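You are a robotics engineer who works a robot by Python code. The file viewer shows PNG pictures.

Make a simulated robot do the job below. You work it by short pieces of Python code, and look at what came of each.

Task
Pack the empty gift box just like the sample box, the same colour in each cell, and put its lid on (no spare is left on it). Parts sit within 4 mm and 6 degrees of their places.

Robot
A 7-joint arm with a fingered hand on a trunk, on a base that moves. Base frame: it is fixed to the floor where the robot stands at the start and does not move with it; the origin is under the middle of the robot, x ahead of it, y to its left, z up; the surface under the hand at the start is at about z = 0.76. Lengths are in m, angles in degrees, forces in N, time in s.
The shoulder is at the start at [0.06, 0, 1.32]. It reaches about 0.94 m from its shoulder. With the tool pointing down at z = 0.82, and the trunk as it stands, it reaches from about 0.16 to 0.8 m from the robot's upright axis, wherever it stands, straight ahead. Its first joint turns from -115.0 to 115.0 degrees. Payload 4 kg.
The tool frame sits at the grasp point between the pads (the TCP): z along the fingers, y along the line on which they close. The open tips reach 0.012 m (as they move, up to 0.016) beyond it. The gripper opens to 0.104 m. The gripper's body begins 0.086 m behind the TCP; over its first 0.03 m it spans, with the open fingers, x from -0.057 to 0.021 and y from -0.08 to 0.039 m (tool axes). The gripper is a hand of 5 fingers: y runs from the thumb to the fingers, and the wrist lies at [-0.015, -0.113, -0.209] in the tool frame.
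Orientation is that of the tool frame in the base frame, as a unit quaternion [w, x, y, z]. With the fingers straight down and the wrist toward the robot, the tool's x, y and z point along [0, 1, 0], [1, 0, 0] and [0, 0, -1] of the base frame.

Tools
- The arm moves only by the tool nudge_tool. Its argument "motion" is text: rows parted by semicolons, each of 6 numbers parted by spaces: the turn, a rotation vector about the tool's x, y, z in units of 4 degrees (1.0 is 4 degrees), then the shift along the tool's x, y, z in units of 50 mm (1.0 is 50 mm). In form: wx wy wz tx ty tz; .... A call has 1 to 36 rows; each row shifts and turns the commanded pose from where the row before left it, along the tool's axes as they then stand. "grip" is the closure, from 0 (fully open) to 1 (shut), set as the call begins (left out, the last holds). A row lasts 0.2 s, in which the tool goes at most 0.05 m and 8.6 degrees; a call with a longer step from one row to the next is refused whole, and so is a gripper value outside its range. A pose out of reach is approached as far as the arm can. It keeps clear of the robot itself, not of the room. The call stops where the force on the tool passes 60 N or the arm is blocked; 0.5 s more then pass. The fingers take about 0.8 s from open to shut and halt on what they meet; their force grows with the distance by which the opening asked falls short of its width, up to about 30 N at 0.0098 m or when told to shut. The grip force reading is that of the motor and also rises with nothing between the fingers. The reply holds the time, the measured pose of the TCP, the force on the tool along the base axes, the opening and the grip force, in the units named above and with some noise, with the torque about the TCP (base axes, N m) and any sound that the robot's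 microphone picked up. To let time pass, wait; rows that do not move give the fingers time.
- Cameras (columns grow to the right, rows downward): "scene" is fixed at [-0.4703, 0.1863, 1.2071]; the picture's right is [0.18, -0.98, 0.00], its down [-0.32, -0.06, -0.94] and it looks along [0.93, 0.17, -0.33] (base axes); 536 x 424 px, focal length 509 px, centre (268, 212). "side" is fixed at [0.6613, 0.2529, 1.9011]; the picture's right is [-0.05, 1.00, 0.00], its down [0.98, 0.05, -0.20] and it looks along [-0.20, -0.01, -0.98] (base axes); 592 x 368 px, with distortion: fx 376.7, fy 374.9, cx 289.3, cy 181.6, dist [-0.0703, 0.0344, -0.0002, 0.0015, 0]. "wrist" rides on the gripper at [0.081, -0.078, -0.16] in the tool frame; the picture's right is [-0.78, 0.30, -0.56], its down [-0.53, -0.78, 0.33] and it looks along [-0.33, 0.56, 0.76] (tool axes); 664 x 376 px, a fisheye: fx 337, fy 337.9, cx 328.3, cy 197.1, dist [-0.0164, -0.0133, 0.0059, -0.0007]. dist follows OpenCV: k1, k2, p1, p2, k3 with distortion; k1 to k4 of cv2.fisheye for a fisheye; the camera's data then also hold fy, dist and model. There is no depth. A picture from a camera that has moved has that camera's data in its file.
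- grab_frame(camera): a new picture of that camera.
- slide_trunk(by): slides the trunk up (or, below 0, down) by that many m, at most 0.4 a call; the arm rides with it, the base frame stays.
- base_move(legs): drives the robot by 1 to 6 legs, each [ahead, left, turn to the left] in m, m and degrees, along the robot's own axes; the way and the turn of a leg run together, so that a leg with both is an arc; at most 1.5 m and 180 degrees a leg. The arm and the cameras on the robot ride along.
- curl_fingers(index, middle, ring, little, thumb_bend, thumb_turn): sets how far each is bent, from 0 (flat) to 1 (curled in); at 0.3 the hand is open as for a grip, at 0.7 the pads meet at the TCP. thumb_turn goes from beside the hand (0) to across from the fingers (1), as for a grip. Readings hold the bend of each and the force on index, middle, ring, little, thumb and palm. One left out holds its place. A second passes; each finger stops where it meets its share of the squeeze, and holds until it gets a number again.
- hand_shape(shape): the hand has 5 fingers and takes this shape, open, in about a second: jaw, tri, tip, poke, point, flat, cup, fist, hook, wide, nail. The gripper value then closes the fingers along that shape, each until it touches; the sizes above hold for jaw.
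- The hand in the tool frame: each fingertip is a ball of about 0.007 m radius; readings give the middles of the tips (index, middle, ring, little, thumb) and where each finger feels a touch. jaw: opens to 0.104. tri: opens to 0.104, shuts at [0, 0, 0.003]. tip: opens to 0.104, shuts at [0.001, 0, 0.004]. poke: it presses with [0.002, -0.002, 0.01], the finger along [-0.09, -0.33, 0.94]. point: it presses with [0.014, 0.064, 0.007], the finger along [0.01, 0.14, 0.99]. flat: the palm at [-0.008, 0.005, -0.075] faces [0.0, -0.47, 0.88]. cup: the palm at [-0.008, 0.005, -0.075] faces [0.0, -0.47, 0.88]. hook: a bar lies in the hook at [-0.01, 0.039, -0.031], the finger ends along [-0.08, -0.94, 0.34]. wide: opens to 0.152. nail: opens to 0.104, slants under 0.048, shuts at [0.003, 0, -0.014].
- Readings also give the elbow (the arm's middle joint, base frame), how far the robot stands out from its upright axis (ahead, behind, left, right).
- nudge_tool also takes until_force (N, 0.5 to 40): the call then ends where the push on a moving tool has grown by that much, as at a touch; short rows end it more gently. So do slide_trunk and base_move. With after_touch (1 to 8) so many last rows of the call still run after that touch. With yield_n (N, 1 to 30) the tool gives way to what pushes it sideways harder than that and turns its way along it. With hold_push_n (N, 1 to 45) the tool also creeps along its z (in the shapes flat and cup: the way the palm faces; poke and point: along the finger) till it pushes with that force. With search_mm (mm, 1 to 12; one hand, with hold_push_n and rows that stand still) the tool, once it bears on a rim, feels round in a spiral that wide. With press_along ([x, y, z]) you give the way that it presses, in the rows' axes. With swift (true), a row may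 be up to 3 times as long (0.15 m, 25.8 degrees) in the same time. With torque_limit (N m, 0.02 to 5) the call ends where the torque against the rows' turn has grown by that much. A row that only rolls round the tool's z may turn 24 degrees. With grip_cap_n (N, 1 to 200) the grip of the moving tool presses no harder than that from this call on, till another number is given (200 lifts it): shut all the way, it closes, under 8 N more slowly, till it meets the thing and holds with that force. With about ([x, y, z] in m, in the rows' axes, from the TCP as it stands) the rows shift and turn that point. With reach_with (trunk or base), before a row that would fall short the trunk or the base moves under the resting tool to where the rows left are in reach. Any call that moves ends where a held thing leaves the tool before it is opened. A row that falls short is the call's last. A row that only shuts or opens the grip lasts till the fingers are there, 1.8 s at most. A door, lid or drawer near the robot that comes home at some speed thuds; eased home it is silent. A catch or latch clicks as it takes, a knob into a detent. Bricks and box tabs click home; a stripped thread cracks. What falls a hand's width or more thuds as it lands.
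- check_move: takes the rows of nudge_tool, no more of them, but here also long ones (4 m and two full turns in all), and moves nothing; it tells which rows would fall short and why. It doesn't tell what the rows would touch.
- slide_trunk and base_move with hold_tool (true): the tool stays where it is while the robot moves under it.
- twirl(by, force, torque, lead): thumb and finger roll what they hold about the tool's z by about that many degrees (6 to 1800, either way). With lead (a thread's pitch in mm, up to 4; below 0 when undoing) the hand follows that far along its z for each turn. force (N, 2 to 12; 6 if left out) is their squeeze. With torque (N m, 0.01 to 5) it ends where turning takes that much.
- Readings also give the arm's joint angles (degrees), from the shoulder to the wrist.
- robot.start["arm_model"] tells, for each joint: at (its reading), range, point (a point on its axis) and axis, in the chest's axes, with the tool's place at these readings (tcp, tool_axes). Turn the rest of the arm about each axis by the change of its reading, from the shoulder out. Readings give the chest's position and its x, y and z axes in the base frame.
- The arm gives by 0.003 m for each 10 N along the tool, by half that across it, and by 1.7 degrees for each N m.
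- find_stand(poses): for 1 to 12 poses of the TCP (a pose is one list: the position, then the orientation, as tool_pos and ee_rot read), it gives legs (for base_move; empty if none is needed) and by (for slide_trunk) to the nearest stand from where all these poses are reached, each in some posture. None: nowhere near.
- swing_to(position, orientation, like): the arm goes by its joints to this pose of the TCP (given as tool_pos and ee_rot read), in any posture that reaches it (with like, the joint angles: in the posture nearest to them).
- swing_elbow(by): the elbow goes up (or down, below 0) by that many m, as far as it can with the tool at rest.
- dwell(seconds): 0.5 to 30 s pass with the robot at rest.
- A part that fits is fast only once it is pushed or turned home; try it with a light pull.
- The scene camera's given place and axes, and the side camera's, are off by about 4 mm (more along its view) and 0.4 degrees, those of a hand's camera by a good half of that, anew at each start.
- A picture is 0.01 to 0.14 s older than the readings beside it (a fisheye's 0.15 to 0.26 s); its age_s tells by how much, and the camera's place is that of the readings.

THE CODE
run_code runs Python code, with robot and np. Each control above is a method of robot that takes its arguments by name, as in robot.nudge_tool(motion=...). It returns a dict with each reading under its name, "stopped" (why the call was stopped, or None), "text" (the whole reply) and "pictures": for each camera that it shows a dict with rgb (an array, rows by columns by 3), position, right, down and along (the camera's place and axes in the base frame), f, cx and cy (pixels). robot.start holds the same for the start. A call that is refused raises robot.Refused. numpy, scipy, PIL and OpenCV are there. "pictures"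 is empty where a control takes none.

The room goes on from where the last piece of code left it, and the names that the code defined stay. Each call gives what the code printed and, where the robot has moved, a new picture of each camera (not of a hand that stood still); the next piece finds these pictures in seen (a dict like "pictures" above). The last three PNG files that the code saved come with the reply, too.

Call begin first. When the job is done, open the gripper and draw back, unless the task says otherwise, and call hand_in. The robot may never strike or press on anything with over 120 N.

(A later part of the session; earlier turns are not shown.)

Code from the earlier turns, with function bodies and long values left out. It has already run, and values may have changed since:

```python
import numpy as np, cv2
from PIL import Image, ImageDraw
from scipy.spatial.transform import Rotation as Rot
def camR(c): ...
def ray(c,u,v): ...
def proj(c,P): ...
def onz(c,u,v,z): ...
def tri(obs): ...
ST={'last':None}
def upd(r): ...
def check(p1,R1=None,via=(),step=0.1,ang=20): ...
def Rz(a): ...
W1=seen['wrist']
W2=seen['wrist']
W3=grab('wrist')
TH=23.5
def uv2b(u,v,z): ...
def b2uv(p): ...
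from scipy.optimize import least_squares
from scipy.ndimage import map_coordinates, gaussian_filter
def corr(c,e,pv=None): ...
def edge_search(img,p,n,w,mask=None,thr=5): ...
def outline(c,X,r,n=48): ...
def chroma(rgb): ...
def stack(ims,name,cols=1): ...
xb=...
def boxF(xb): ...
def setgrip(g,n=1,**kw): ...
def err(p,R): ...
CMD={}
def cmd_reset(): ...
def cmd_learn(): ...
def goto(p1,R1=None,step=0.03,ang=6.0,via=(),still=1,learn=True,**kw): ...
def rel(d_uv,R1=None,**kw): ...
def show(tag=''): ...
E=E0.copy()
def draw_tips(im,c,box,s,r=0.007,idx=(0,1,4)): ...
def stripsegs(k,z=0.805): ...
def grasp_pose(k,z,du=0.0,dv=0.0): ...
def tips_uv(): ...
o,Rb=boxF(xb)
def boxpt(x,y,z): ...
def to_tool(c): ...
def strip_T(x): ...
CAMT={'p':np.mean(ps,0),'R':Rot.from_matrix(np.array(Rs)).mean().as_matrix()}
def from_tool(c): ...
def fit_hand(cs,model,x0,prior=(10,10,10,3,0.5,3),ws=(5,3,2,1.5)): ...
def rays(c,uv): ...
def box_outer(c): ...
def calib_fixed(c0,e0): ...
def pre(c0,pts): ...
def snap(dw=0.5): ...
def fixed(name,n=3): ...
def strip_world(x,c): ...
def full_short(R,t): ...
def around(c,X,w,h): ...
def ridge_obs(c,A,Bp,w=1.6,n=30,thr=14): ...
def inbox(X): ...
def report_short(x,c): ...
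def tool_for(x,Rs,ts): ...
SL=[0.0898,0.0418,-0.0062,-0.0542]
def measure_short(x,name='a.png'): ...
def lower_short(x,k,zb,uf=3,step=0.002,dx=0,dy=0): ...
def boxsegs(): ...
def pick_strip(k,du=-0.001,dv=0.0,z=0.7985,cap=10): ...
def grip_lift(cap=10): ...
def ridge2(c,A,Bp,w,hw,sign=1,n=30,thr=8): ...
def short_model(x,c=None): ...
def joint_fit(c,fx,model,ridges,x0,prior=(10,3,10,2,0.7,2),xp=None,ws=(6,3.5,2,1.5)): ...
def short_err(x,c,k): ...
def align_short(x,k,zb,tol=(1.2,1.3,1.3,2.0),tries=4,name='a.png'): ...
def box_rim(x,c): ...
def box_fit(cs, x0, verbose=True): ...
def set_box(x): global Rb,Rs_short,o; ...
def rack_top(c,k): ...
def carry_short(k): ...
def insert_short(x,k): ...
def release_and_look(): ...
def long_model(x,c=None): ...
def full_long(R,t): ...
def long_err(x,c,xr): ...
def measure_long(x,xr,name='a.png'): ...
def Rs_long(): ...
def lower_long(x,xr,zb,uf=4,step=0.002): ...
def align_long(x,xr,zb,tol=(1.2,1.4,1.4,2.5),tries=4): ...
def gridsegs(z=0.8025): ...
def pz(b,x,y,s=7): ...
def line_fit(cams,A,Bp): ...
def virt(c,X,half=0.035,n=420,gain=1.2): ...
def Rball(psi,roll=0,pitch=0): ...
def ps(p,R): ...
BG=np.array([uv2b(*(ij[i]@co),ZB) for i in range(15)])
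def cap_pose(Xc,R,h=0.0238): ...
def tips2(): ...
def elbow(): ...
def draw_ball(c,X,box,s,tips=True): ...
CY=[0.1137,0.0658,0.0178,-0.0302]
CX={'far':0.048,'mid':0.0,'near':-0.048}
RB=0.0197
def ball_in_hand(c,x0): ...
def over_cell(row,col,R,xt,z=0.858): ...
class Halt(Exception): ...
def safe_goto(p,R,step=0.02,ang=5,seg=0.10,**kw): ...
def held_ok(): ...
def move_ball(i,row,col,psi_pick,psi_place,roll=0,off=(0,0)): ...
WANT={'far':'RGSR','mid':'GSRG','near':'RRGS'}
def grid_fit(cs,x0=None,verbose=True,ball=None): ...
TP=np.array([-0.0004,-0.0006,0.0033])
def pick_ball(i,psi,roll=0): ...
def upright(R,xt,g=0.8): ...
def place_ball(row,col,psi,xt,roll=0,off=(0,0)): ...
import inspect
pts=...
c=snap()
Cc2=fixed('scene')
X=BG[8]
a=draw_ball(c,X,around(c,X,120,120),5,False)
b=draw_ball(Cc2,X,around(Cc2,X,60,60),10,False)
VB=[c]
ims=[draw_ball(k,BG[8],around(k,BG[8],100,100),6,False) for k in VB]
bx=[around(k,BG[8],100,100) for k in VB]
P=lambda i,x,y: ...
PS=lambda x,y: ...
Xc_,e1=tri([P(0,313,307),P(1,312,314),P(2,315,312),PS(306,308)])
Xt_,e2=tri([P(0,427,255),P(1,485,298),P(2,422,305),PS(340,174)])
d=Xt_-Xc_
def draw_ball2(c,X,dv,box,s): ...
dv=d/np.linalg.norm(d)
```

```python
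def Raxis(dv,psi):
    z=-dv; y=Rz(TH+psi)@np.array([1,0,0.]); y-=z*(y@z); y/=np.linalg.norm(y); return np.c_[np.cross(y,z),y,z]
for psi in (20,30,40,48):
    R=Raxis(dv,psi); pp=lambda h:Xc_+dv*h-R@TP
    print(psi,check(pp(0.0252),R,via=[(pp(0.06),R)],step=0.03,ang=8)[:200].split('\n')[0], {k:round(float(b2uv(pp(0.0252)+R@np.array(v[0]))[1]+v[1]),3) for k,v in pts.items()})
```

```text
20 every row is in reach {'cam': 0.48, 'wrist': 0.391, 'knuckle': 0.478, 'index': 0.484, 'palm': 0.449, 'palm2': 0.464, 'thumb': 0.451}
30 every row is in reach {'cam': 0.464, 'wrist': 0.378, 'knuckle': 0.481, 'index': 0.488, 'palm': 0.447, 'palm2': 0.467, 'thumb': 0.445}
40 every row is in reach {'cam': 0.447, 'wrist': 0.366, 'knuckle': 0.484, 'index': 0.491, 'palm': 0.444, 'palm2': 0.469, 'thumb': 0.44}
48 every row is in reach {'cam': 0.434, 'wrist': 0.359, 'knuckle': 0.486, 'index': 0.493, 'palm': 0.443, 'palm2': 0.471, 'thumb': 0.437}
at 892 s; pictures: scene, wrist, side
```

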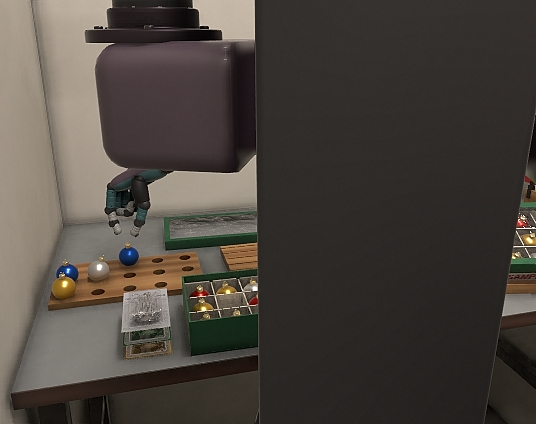

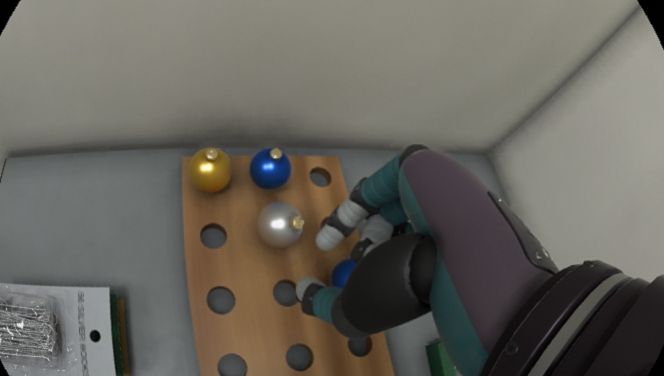

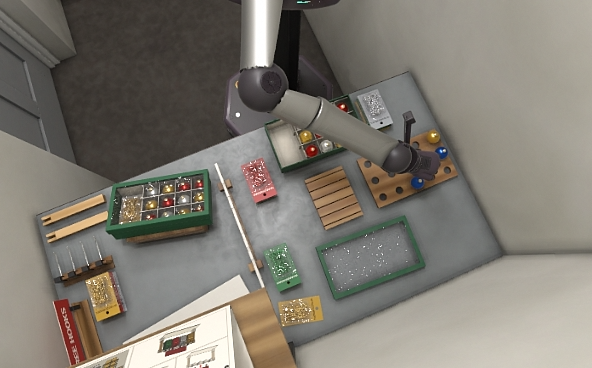

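```python
try:
    R=Raxis(dv,42); X=Xc_.copy(); pp=lambda h:X+dv*h-R@TP
    safe_goto(pp(0.07),R,ang=4); elbow(); safe_goto(pp(0.042),R,step=0.008); elbow()
    for k in range(5):
        r=goto(pp(0.0252),R,step=0.003,until_force=2.5,still=2)
        if r['stopped']: show('at cap')
        c=snap(); xt=ball_in_hand(c,c['R'].T@(Xc_-c['p']))
        d=xt-TP; print('  bauble from pinch centre (tool)',(d*1000).round(1))
        if np.hypot(d[0],d[1])<0.0008 and 0.0238<d[2]<0.0265: break
        if np.hypot(d[0],d[1])>0.005: raise Halt('not at the cap')
        X+=0.6*R@np.array([d[0],d[1],0])
        if k<4: goto(pp(0.029),R,step=0.003)
    Xw=c['p']+c['R']@xt
    draw_ball2(c,Xw,dv,around(c,Xw,120,120),6).save('a.png')
except Halt as e: print('HALT',e)
```

```text
elbow [0.379 0.075 1.198] [-8.9, 109.2, 69.1, 55.4, -52.5, 31.1, -19.0]
  elbow [0.377 0.084 1.183] [-10.4, 111.8, 68.8, 53.5, -52.3, 29.4, -20.5]
  ball in hand [-0.3  0.1 27.8] n 25 rms 0.48
  bauble from pinch centre (tool) [ 0.1  0.7 24.5]
at 898 s; pictures: scene, wrist, side, a.png
```

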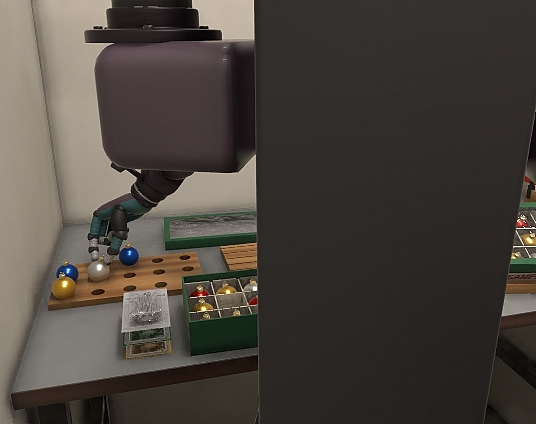

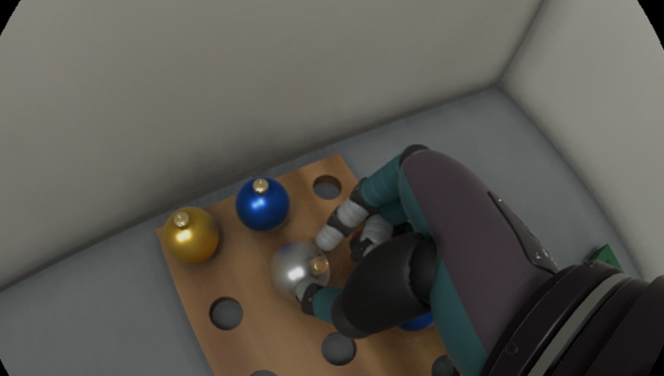

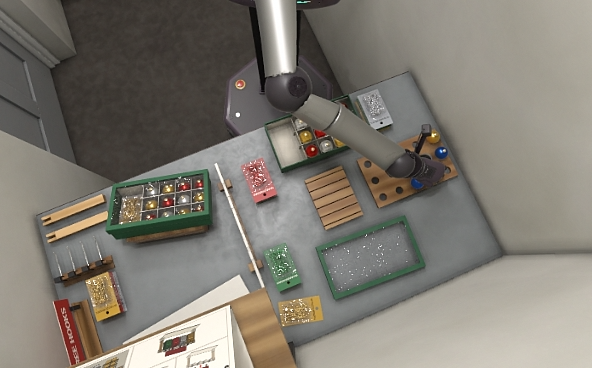

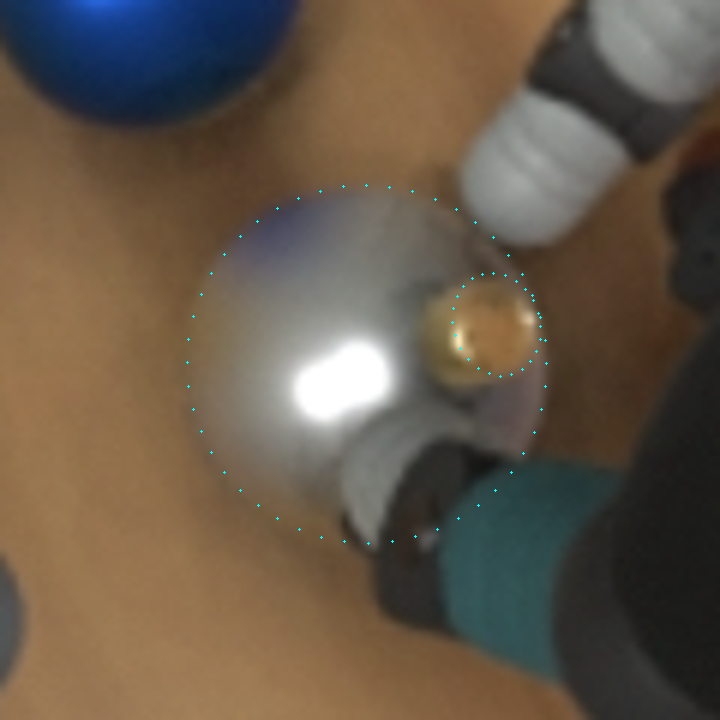

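```python
try:
    setgrip(1.0,4,grip_cap_n=8); show('grip')
    if not held_ok(): raise Halt('no grip')
    r=rel([0,0,0.006],step=0.002,until_force=4); show('lift')
    c=snap(); xt=ball_in_hand(c,xt)
    Xh=CMD['p']+CMD['R']@xt
    R0_=CMD['R'].copy(); R1=Rball(40,0); rv=Rot.from_matrix(R1@R0_.T).as_rotvec()
    way=[]
    for t in np.linspace(0,1,8)[1:]:
        Rt=Rot.from_rotvec(rv*t).as_matrix()@R0_; way.append((Xh-Rt@xt,Rt))
    r=goto(way[-1][0],way[-1][1],via=way[:-1],step=0.004,ang=2); show('upright'); elbow()
    upd(robot.dwell(seconds=2)); c=snap(); xt=ball_in_hand(c,xt); show('later')
except Halt as e: print('HALT',e)
```

```text
grip uvz [585.2259 461.4111 812.    ] F(uvz) [ 0.7 -0.9  2.3] w 0.0107 gf 7.5 ff [6.5, 0.0, 0.0, 0.1, 6.5, 0.0] stop None
    touch: [[0.0012, 0.0056, 0.0052], -, -, -, [-0.0001, -0.0079, 0.0052]]
lift uvz [585.5169 461.8298 817.3   ] F(uvz) [-0.2  0.3  0.5] w 0.0108 gf 8.5 ff [6.0, 0.0, 0.1, 0.0, 5.9, 0.0] stop None
    touch: [[0.0015, 0.0054, 0.004], -, -, -, [0.0, -0.0059, 0.0028]]
  ball in hand [ 0.6 -1.3 27.7] n 22 rms 0.23
upright uvz [576.6574 470.0438 821.1   ] F(uvz) [-1.2 -0.5 -0.2] w 0.0108 gf 8.0 ff [5.9, 0.1, 0.0, 0.1, 5.9, 0.0] stop None
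    touch: [[0.0016, 0.0046, 0.0037], -, -, -, [-0.0002, -0.0064, 0.0031]]
  elbow [0.369 0.318 1.35 ] [-50.9, 83.5, 0.1, 72.4, -30.9, -14.4, 20.0]
  ball in hand [ 0.8 -1.6 27.5] n 36 rms 0.23
later uvz [576.5259 469.9919 820.9   ] F(uvz) [-0.2 -0.  -0.8] w 0.0108 gf 8.2 ff [5.9, 0.0, 0.1, 0.0, 6.0, 0.0] stop None
    touch: [[0.0015, 0.0051, 0.0044], -, -, -, [0.0, -0.0056, 0.003]]
at 908 s; pictures: scene, wrist, side
```

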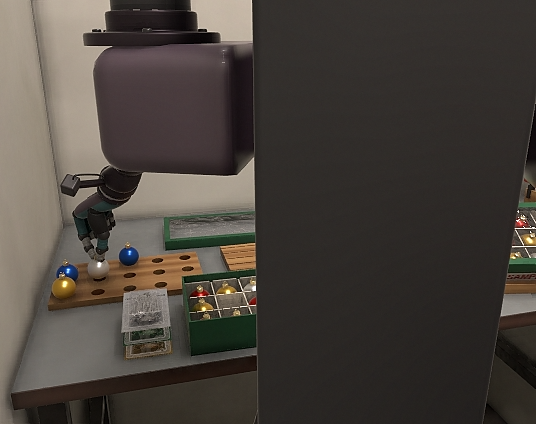

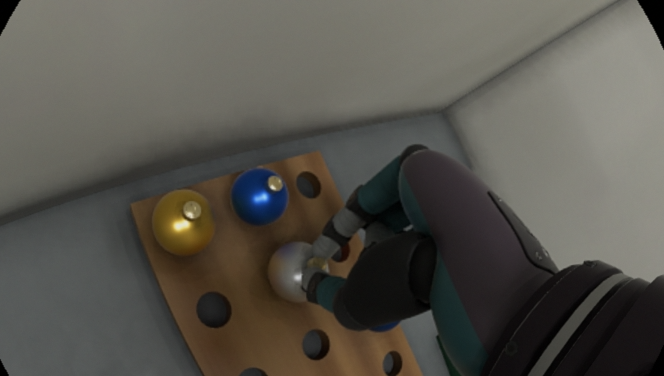

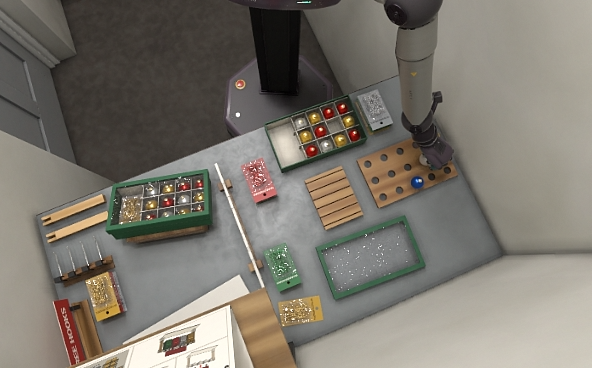

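```python
try:
    r=rel([-0.03,-0.03,0.02],step=0.006); assert not r['stopped']
    r=rel([-0.04,-0.05,0.045],step=0.008); assert not r['stopped']; show()
    safe_goto(over_cell('mid',1,Rball(35),xt),Rball(35),step=0.01,ang=2,seg=0.1); show()
    c,c2,Xc=place_ball('mid',1,35,xt,roll=0); draw_ball(c2,Xc,around(c2,Xc,150,150),4,False).save('a.png')
except Halt as e: print('HALT',e)
```

```text
uvz [506.2045 389.0164 885.7   ] F(uvz) [-0.1 -0.1 -0.3] w 0.0109 gf 7.8 ff [6.1, 0.0, 0.0, 0.1, 6.1, 0.1] stop None
    touch: [[0.0006, 0.0049, 0.0049], -, -, -, [0.0005, -0.0058, 0.0034]]
 uvz [379.705  244.7964 885.2   ] F(uvz) [-0.2  0.6 -0.6] w 0.0108 gf 8.0 ff [6.1, 0.1, 0.1, 0.0, 6.1, 0.0] stop None
    touch: [[0.0008, 0.0044, 0.0041], -, -, -, [0.0002, -0.0062, 0.0029]]
  elbow [0.379 0.269 1.42 ] [-42.7, 73.4, -13.1, 125.3, -25.3, -58.6, 5.8]
  ball in hand [ 1.  -1.6 27.1] n 29 rms 0.44
  grid u 375.5 v 180.6 yaw -0.11 [33, 28, 10, 27] rms 0.20
  ball in hand [ 1.4 -1.8 26.9] n 33 rms 0.23
  grid u 376.3 v 181.3 yaw -0.13 [27, 15, 10, 21] rms 0.24
down uvz [376.6708 247.0971 810.1   ] F(uvz) [-0.5  1.   1.6] w 0.0109 gf 8.2 ff [6.7, 0.1, 0.1, 0.0, 6.7, 0.0] stop None
    touch: [[0.0009, 0.0064, 0.0043], -, -, -, [-0.0011, -0.0065, 0.0048]]
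  bauble vs cell centre [ 0.  -0.1  0.7]
open uvz [376.6309 247.0054 809.8   ] F(uvz) [0.  0.1 0.4] w 0.0141 gf 0.1 ff [0.1, 0.0, 0.0, 0.1, 0.3, 0.0] stop None
    touch: [-, -, -, -, [0.0006, -0.0085, 0.0062]]
at 930 s; pictures: scene, wrist, side, a.png
```

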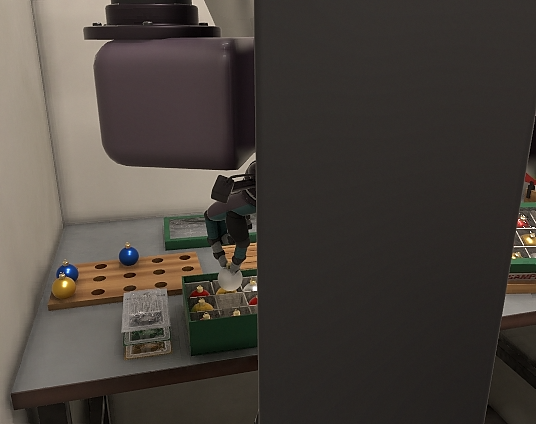

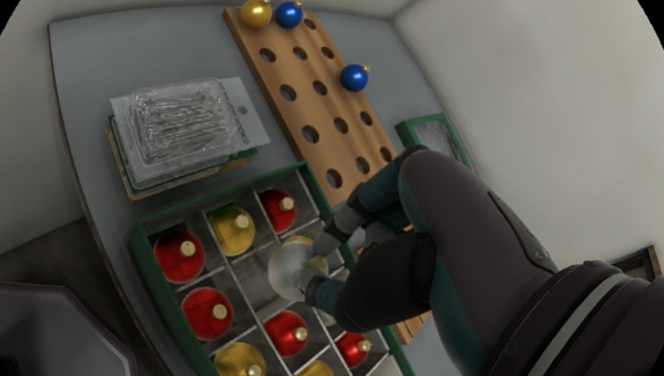

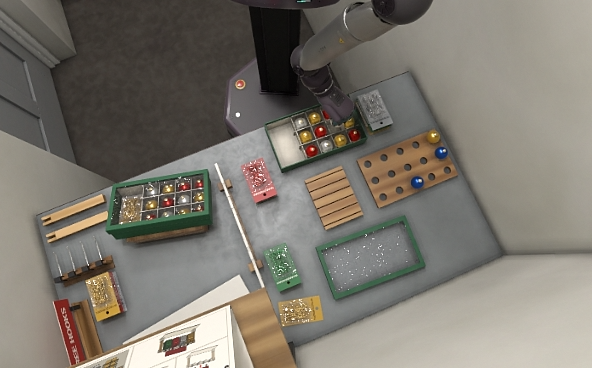

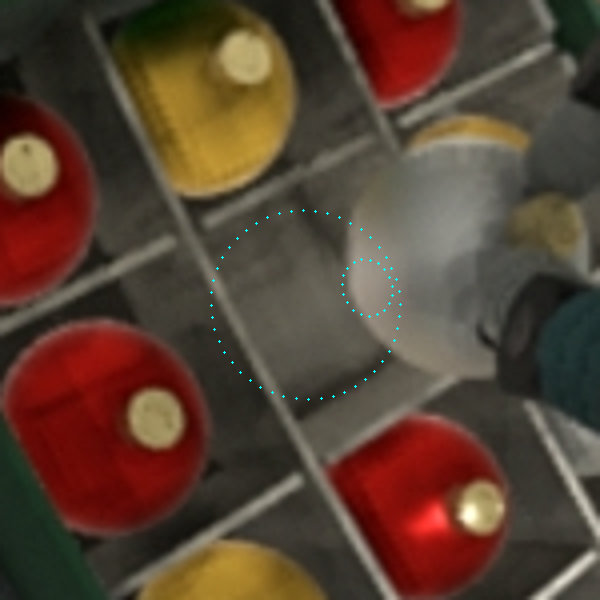

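```python
show(); r=rel([0,0,-0.052],step=0.008,still=0); show()
c=snap(0); xt=ball_in_hand(c,xt); print((inbox(c['p']+c['R']@xt)-[CX['mid'],CY[1],0.7824])*1000)
Xw=c['p']+c['R']@xt
draw_ball2(c,Xw,np.array([0,0,1.]),around(c,Xw,140,140),5).save('a.png')
```

```text
uvz [375.973  246.7462 869.9   ] F(uvz) [-0.  -0.8 -0.7] w 0.0146 gf 0.2 ff [0.2, 0.0, 0.0, 0.0, 0.1, 0.0] stop None
 uvz [376.5591 245.8371 819.    ] F(uvz) [ 0.4 -0.4 -0.3] w 0.0146 gf 0.0 ff [0.2, 0.0, 0.0, 0.1, 0.2, 0.0] stop None
  ball in hand [ 1.7 -1.3 27.3] n 28 rms 0.34
[0.3314 0.0907 8.9321]
at 931 s; pictures: scene, wrist, side, a.png
```

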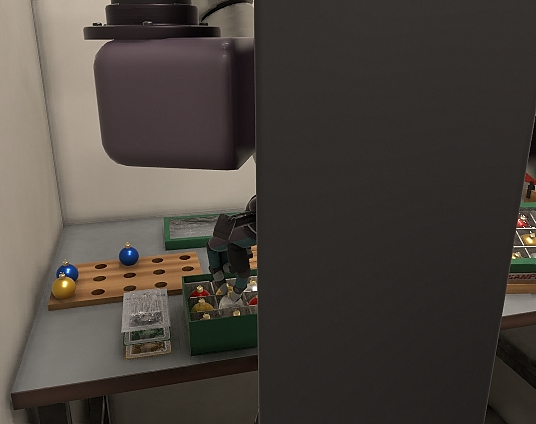

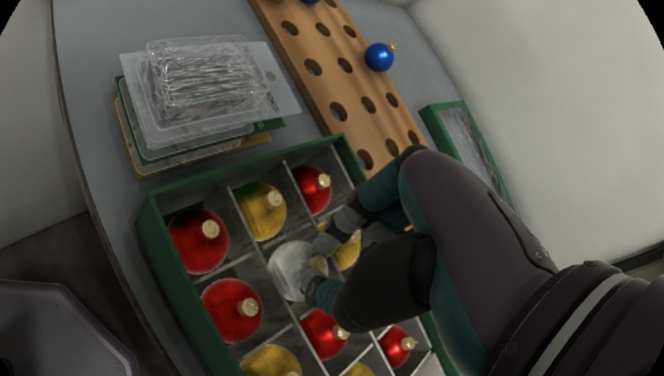

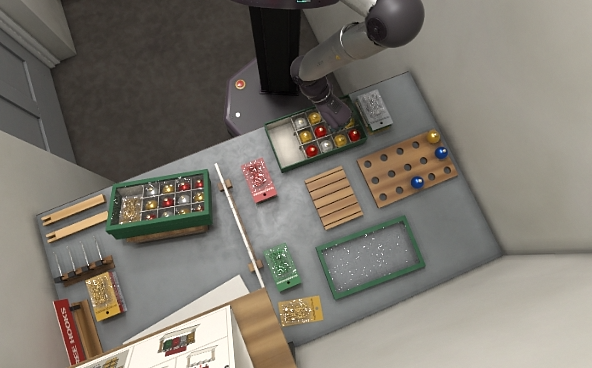

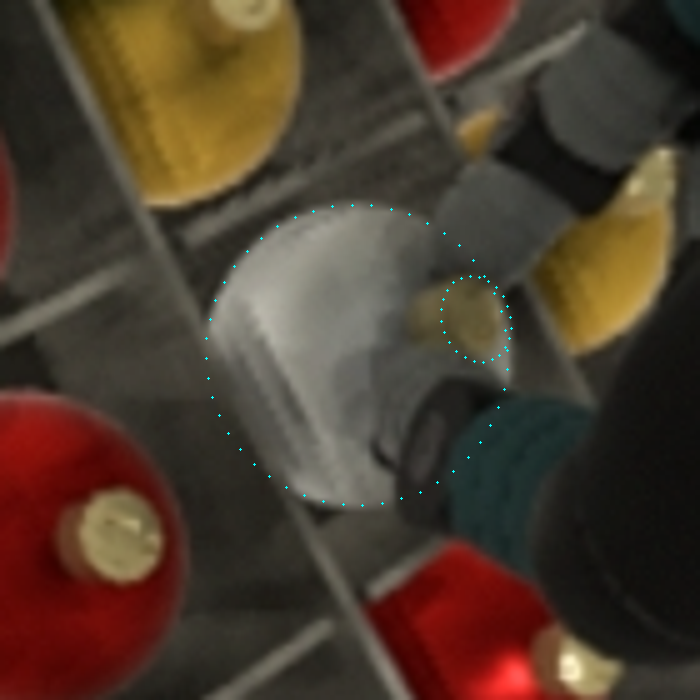

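```python
r=rel([0,0,-0.009],step=0.0012,until_force=2.2,still=2); show('down')
c=snap(); xt=ball_in_hand(c,xt); print((inbox(c['p']+c['R']@xt)-[CX['mid'],CY[1],0.7824])*1000)
setgrip(0.78,3); show('open')
rel([0,0,0.012],step=0.003); c=snap(); Xc=boxpt(CX['mid'],CY[1],0.7824)
draw_ball2(c,Xc,np.array([0,0,1.]),around(c,Xc,140,140),5).save('a.png')
```

```text
down uvz [377.6158 247.0133 810.2   ] F(uvz) [-0.4 -0.5  0.3] w 0.0146 gf 0.0 ff [0.1, 0.1, 0.0, 0.0, 0.1, 0.1] stop None
  ball in hand [ 1.9 -1.3 27.1] n 18 rms 0.35
[0.5347 0.236  0.4855]
open uvz [377.7473 247.0652 810.2   ] F(uvz) [-0.2  0.2 -0.9] w 0.0234 gf 0.1 ff [0.1, 0.1, 0.0, 0.1, 0.0, 0.0] stop None
at 937 s; pictures: scene, wrist, side, a.png
```

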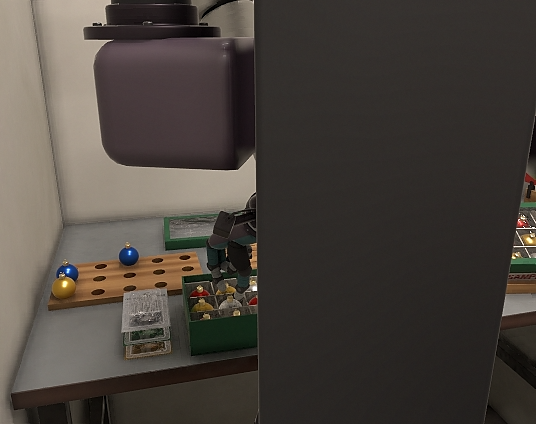

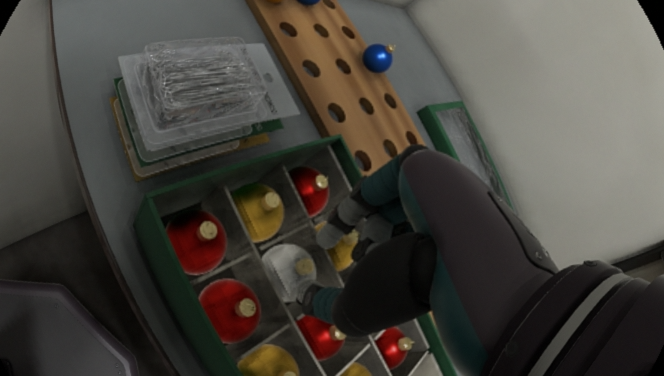

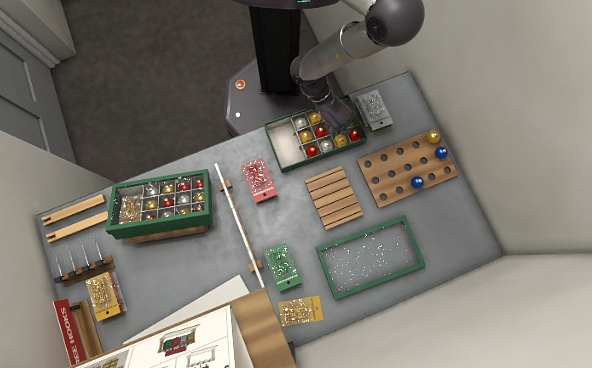

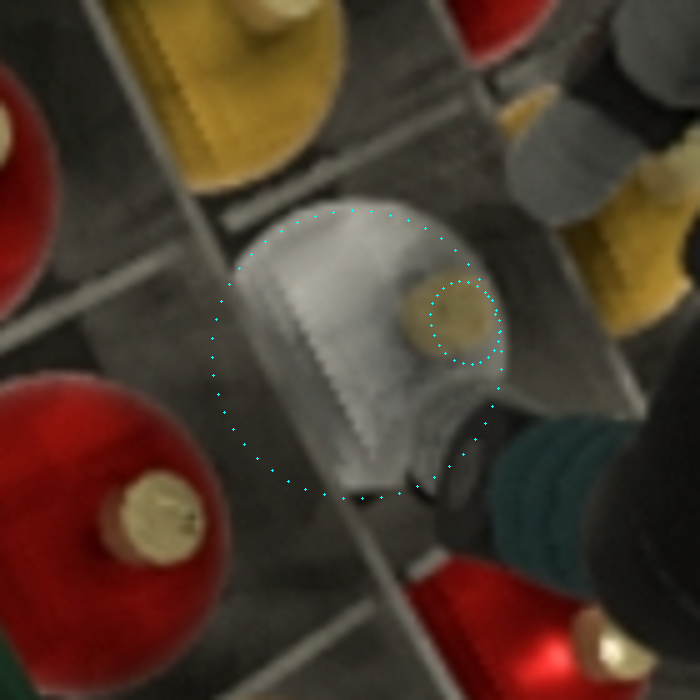

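```python
rel([0,0,0.07],step=0.015)
CT0=to_tool(c)
def view_pose(cam,target,pix=(190,190),psi=45):
    dt=ray(CT0,*pix); R=Rball(psi); a=R@dt; b=target-cam; b=b/np.linalg.norm(b); ax=np.cross(a,b); s=np.linalg.norm(ax)
    R=Rot.from_rotvec(ax/s*np.arctan2(s,a@b)).as_matrix()@R; return cam-R@CAMT['p'],R
T=boxpt(0,0.042,0.80)
VP=[]
for cu,cv,cz,psi in [(0.33,0.22,1.04,45),(0.36,0.29,1.03,0),(0.36,0.15,1.03,70),(0.40,0.22,1.04,45)]:
    p,R=view_pose(uv2b(cu,cv,cz),T,psi=psi); VP.append((p,R)); print(b2uv(p).round(3),b2uv(R[:,2]).round(2),check(p,R,step=0.03,ang=8).split('\n')[0])
```

```text
[0.426 0.163 0.874] [-0.1  -0.28 -0.95] every row is in reach
[0.371 0.157 0.882] [-0.34 -0.25 -0.9 ] every row is in reach
[0.455 0.18  0.857] [-0.06 -0.09 -0.99] every row is in reach
[0.447 0.166 0.854] [-0.36 -0.29 -0.89] every row is in reach
at 939 s; pictures: scene, wrist, side
```

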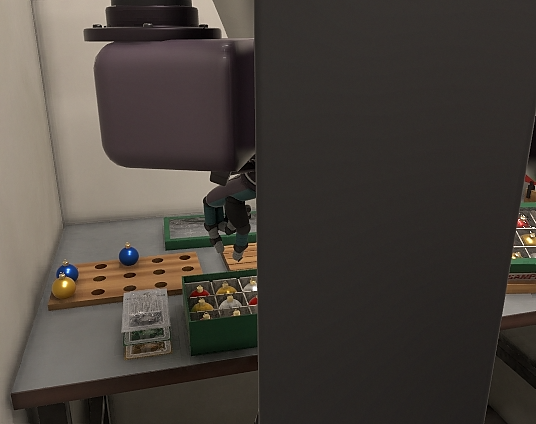

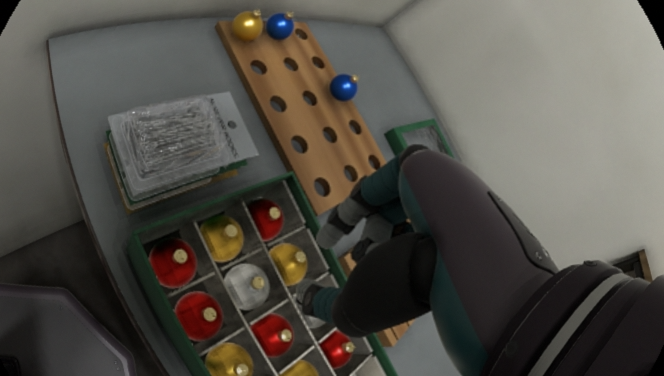

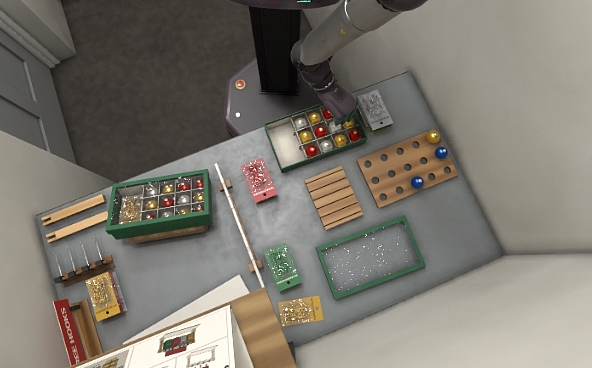

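```python
VV=[]
try:
    for k in (0,3,2,1):
        p,R=VP[k]; safe_goto(p+[0,0,0.005],R,step=0.02,ang=4); elbow(); VV.append(snap())
except Halt as e: print('HALT',e)
def draw_all(c,s=2.6,box=(0,0,380,376),sol=None):
    im=Image.fromarray(np.clip(c['rgb']*1.3,0,255).astype(np.uint8)).crop(box); im=im.resize((int(im.width*s),int(im.height*s)),Image.BICUBIC); dr=ImageDraw.Draw(im)
    t=np.linspace(0,2*np.pi,16,endpoint=False)[:,None]
    for row in CX:
        for col in range(4):
            X=boxpt(CX[row],CY[col],0.7824); dv=np.array([0,0,1.])
            if sol is not None: X,dv=sol[(row,col)]
            p,_=outline(c,X,RB,40); q=proj(c,X+dv*0.0262+0.0052*(np.cos(t)*[1,0,0]+np.sin(t)*[0,1,0]))
            for k in np.r_[p,q]: x,y=(k[0]-box[0]+.5)*s,(k[1]-box[1]+.5)*s; dr.ellipse([x-.7,y-.7,x+.7,y+.7],fill=(0,255,255))
    return im
stack([draw_all(k) for k in VV],'a.png',2)
```

```text
elbow [0.376 0.249 1.443] [-40.2, 69.3, -19.7, 114.8, -42.2, -34.6, 10.5]
  elbow [0.389 0.196 1.435] [-30.4, 70.8, -10.6, 97.9, -108.2, -19.8, 67.9]
  elbow [0.379 0.066 1.429] [-7.0, 72.1, 6.8, 99.4, -104.7, -25.5, 22.0]
  elbow [0.344 0.315 1.454] [-52.7, 67.7, -16.3, 121.2, 25.4, -18.7, 0.4]
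at 951 s; pictures: scene, wrist, side, a.png
```

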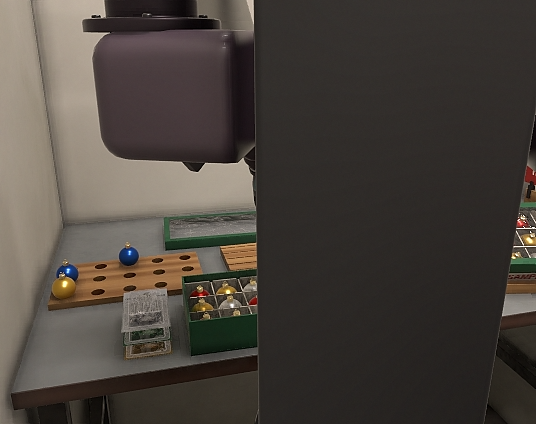

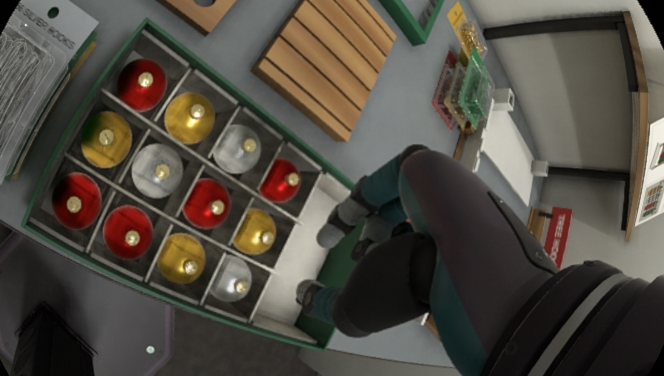

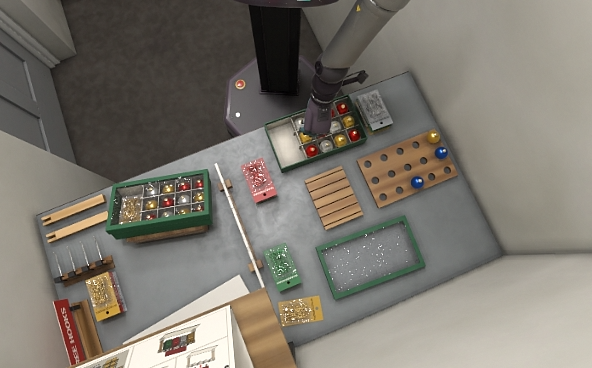

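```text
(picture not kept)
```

```python
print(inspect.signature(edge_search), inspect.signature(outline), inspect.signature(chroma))
def rebase(c,x):
    # move the camera so that the box fitted at x lies at xb
    R=Rz(xb[2]-x[2]); oo=uv2b(x[0],x[1],0); d=dict(c); d['position']=o*[1,1,0]+R@(np.array(c['position'])-oo); d['right'],d['down'],d['along']=camR(c)@R.T; return d
set_box(grid_fit(VV))
VR=[rebase(k,grid_fit([k])) for k in VV]
def occluded(c,Pp):
    # does the sight line from points Pp (on a ball) to the camera cross a strip or the wall below its top?
    cb=inbox(np.array(c['position'])); Q=np.array([inbox(p) for p in Pp]); occ=np.zeros(len(Q),bool)
    for ax,vals,top in ((0,[-.024,.024,-.071,.071],0.8035),(1,list(SL),0.8035),(0,[-.074,.074],0.818),(1,[.137],0.818)):
        for s in vals:
            t=(s-Q[:,ax])/(cb[ax]-Q[:,ax]); z=Q[:,2]+t*(cb[2]-Q[:,2]); occ|=(t>0)&(t<1)&(z<top+0.002)
    return occ
def sil(c,X,r,n):
    d=X-np.array(c['position']); L=np.linalg.norm(d); d/=L; a=np.cross(d,[1,0,0]); a/=np.linalg.norm(a); b=np.cross(d,a); t=np.linspace(0,2*np.pi,n,endpoint=False)[:,None]
    e=np.cos(t)*a+np.sin(t)*b; return X-d*r*r/L+e*r*np.sqrt(1-(r/L)**2),e
def radial_edges(c,Pp,e,w,img,thr):
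    p=proj(c,Pp); n=proj(c,Pp+e*1e-4)-p; n/=np.linalg.norm(n,axis=1)[:,None]; s=np.arange(-w,w+.01,0.1); pts=p[:,None]+n[:,None]*s[None,:,None]
    g=lambda q:map_coordinates(img,[q[...,1],q[...,0]],order=1,mode='nearest'); sc=g(pts-n[:,None]*.8)-g(pts+n[:,None]*.8); i=sc.argmax(1); ar=np.arange(len(p))
    ok=(i>0)&(i<len(s)-1)&(sc[ar,i]>thr)&(p[:,0]>4)&(p[:,1]>4)&(p[:,1]<371); return pts[ar,i],ok
rob=lambda o_,s=.5:np.sign(o_)*np.sqrt(2*s**2*np.log1p((o_/s)**2/2))
def fit_ball(cs,row,col):
    X=boxpt(CX[row],CY[col],0.7824); colr=WANT[row][col]
    F=[gaussian_filter(k['rgb'].astype(float),(.5,.5,0)) for k in cs]
    I=[f[...,0] for f in F]
    for w in (5,3,2):
        ob=[]
        for k,im in zip(cs,I):
            Pp,e=sil(k,X,RB,64); q,ok=radial_edges(k,Pp,e,w,im,8); ok&=~occluded(k,Pp); ob.append((k,rays(k,q[ok])@camR(k)) if ok.sum() else (k,np.zeros((0,3))))
        def res(x):
            Xx=np.r_[x[:2],0.7824]; out=[]
            for k,rr in ob: d=Xx-k['position']; L=np.linalg.norm(d); out.append((np.arccos(np.clip(rr@(d/L),-1,1))-np.arcsin(x[2]/L))*337)
            return np.r_[rob(np.concatenate(out)),(x[2]-RB)/0.0002]
        s=least_squares(res,np.r_[X[:2],RB],x_scale=.001); X=np.r_[s.x[:2],0.7824]
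    r1=np.sqrt(np.mean(s.fun**2)); n1=len(s.fun)
    # cap top
    I=[{'R':f[...,1],'G':f[...,2],'S':f[...,0]-f[...,2]}[colr] for f in F]; t=np.linspace(0,2*np.pi,24,endpoint=False)[:,None]; e=np.cos(t)*[1,0,0]+np.sin(t)*[0,1,0]; Cp=X+[0,0,0.0262]
    for w in (4,2.5,1.5):
        ob=[]
        for k,im in zip(cs,I):
            q,ok=radial_edges(k,Cp+e*0.0048,e,w,im,4); ob+= [onz(k,*qq,Cp[2]) for qq in q[ok]]
        ob=np.array(ob); s=least_squares(lambda x:np.r_[rob((np.hypot(ob[:,0]-x[0],ob[:,1]-x[1])-x[2])*1500),(x[2]-.0048)/.0002],np.r_[Cp[:2],.0048],x_scale=.001); Cp[:2]=s.x[:2]
    d=Cp-X; eb=(inbox(X)-[CX[row],CY[col],0.7824])*1000; db=Rb.T@d
    print(row,col,colr,'off',eb[:2].round(1),'n',n1,'rms %.2f'%r1,'tilt',np.degrees(db[:2]/db[2]).round(1),'= %.1f'%np.degrees(np.hypot(*db[:2])/db[2]),'capr %.1f'%(s.x[2]*1000))
    return X,d/np.linalg.norm(d)
SOL={(row,col):fit_ball(VR,row,col) for row in CX for col in range(4)}
stack([draw_all(k,sol=SOL) for k in VR],'a.png',2)
```

```text
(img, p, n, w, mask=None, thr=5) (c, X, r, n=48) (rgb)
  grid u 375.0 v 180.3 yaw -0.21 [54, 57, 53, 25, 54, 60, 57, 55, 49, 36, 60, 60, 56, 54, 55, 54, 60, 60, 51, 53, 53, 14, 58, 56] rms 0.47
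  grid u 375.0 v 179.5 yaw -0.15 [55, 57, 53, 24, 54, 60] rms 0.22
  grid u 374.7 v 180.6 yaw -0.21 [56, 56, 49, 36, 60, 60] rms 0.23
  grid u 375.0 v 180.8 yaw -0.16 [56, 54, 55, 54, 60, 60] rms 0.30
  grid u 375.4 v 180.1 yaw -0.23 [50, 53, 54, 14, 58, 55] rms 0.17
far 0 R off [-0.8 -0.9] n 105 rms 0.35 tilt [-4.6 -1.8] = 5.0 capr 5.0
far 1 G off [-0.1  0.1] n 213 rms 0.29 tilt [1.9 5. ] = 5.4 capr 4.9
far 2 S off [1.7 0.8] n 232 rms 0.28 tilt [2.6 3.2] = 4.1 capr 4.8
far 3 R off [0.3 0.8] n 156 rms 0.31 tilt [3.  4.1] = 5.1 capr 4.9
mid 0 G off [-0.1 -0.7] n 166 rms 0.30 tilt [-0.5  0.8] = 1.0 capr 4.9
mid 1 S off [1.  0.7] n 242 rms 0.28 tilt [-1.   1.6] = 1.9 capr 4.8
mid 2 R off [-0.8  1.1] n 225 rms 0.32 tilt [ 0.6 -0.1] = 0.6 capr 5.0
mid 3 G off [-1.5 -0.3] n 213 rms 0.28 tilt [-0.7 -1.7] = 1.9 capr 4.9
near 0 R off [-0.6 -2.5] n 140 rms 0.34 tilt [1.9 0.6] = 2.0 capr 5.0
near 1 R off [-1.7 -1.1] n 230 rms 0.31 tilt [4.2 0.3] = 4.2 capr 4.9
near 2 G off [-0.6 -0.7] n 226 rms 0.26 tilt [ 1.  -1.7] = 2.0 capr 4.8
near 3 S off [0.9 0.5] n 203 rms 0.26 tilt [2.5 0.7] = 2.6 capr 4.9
at 951 s; pictures: a.png
```

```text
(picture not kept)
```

```python
Ws=[corr(k,E) for k in (W1,W2,W3)]
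for k in Ws: print(b2uv(np.array(k['position'])).round(3))
stack([Image.fromarray(k['rgb']).resize((996,564),Image.BICUBIC) for k in Ws]+[Image.fromarray(fixed('side')['rgb']).crop((60,150,260,263)).resize((996,564),Image.BICUBIC)],'a.png',2)
```

```text
[ 0.322 -0.192  1.214]
[ 0.22  -0.248  1.133]
[ 0.24  -0.363  1.132]
at 951 s; pictures: a.png
```

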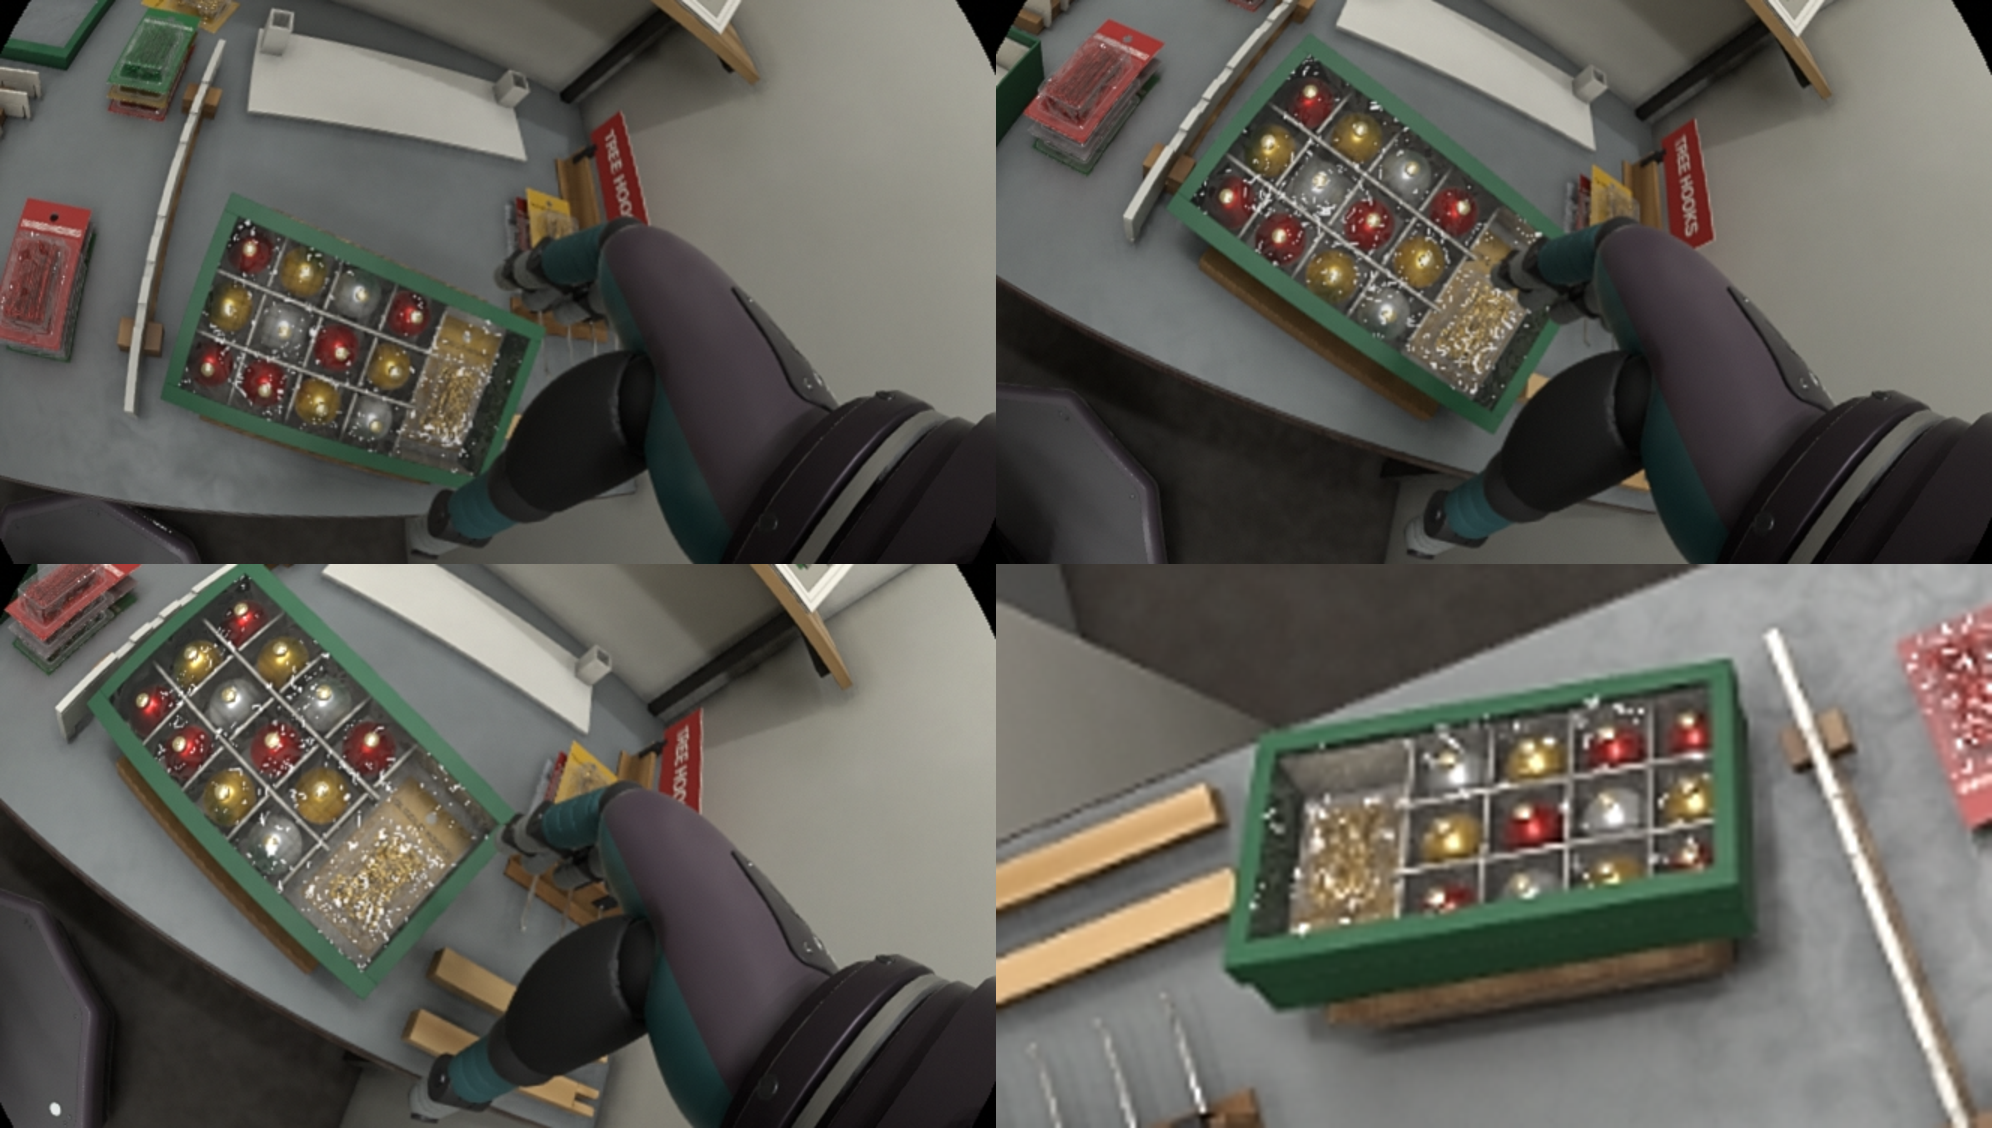

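```python
VL=[]
try:
    safe_goto(uv2b(0.45,0.16,0.95),Rball(10),ang=4)
    for (cu,cv,cz,psi,T) in [(0.56,0.22,1.12,10,(0.79,0.2,0.78)),(0.64,0.08,1.10,0,(0.87,-0.04,0.78))]:
        p,R=view_pose(uv2b(cu,cv,cz),uv2b(*T),pix=(230,150),psi=psi); print(b2uv(p).round(3),b2uv(R[:,2]).round(2),b2uv(p+R@np.array([-0.015,-0.113,-0.209])).round(3),check(p,R,step=0.03,ang=8).split('\n')[0])
        VL.append((p,R))
except Halt as e: print('HALT',e)
```

```text
[0.649 0.129 0.966] [ 0.02 -0.11 -0.99] [0.535 0.124 1.175] every row is in reach
[ 0.708 -0.049  0.964] [ 0.02 -0.23 -0.97] [0.589 0.001 1.164] every row is in reach
at 953 s; pictures: scene, wrist, side
```

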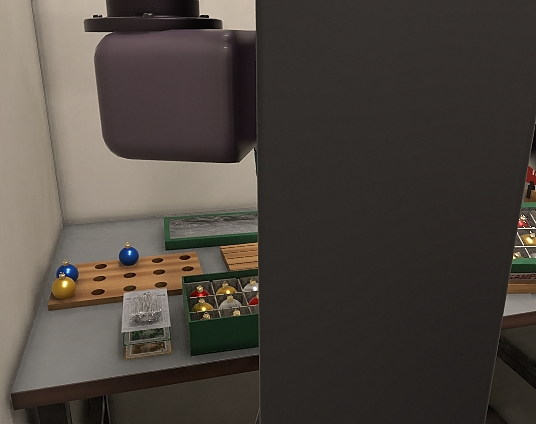

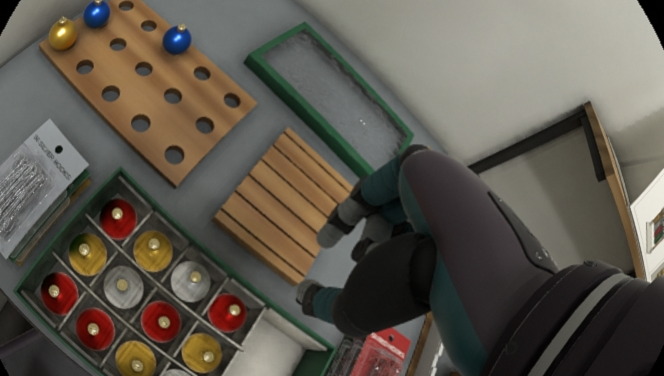

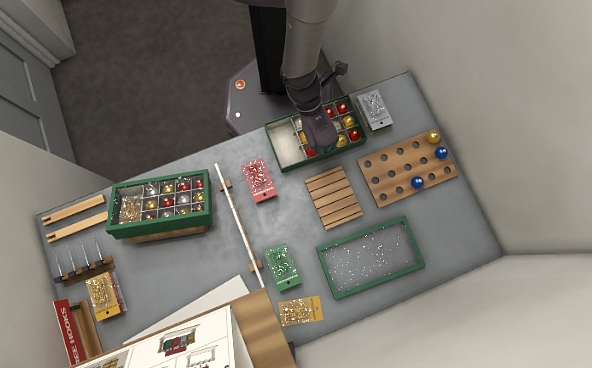

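```python
VQ=[]
try:
    p,R=VL[0]; safe_goto(p,R,ang=4); elbow(); VQ.append(snap())
    p,R=view_pose(uv2b(0.58,0.14,1.08),uv2b(0.87,-0.04,0.78),pix=(250,130),psi=0); print(b2uv(p).round(3),b2uv(p+R@np.array([-0.015,-0.113,-0.209])).round(3))
    safe_goto(p,R,ang=4); elbow(); VQ.append(snap())
except Halt as e: print('HALT',e)
stack([Image.fromarray(k['rgb']).resize((1992,1128),Image.BICUBIC) for k in VQ[:1]],'a.png',1)
stack([Image.fromarray(k['rgb']).resize((1992,1128),Image.BICUBIC) for k in VQ[1:]],'b.png',1)
```

```text
elbow [0.371 0.143 1.488] [-21.2, 61.5, -2.6, 90.9, -15.6, -10.7, 5.9]
[ 0.647 -0.003  0.957] [0.52  0.07  1.145]
  elbow [0.385 0.208 1.437] [-32.0, 69.8, -26.3, 89.9, 6.7, -18.1, 8.4]
at 961 s; pictures: scene, wrist, side, a.png, b.png
```

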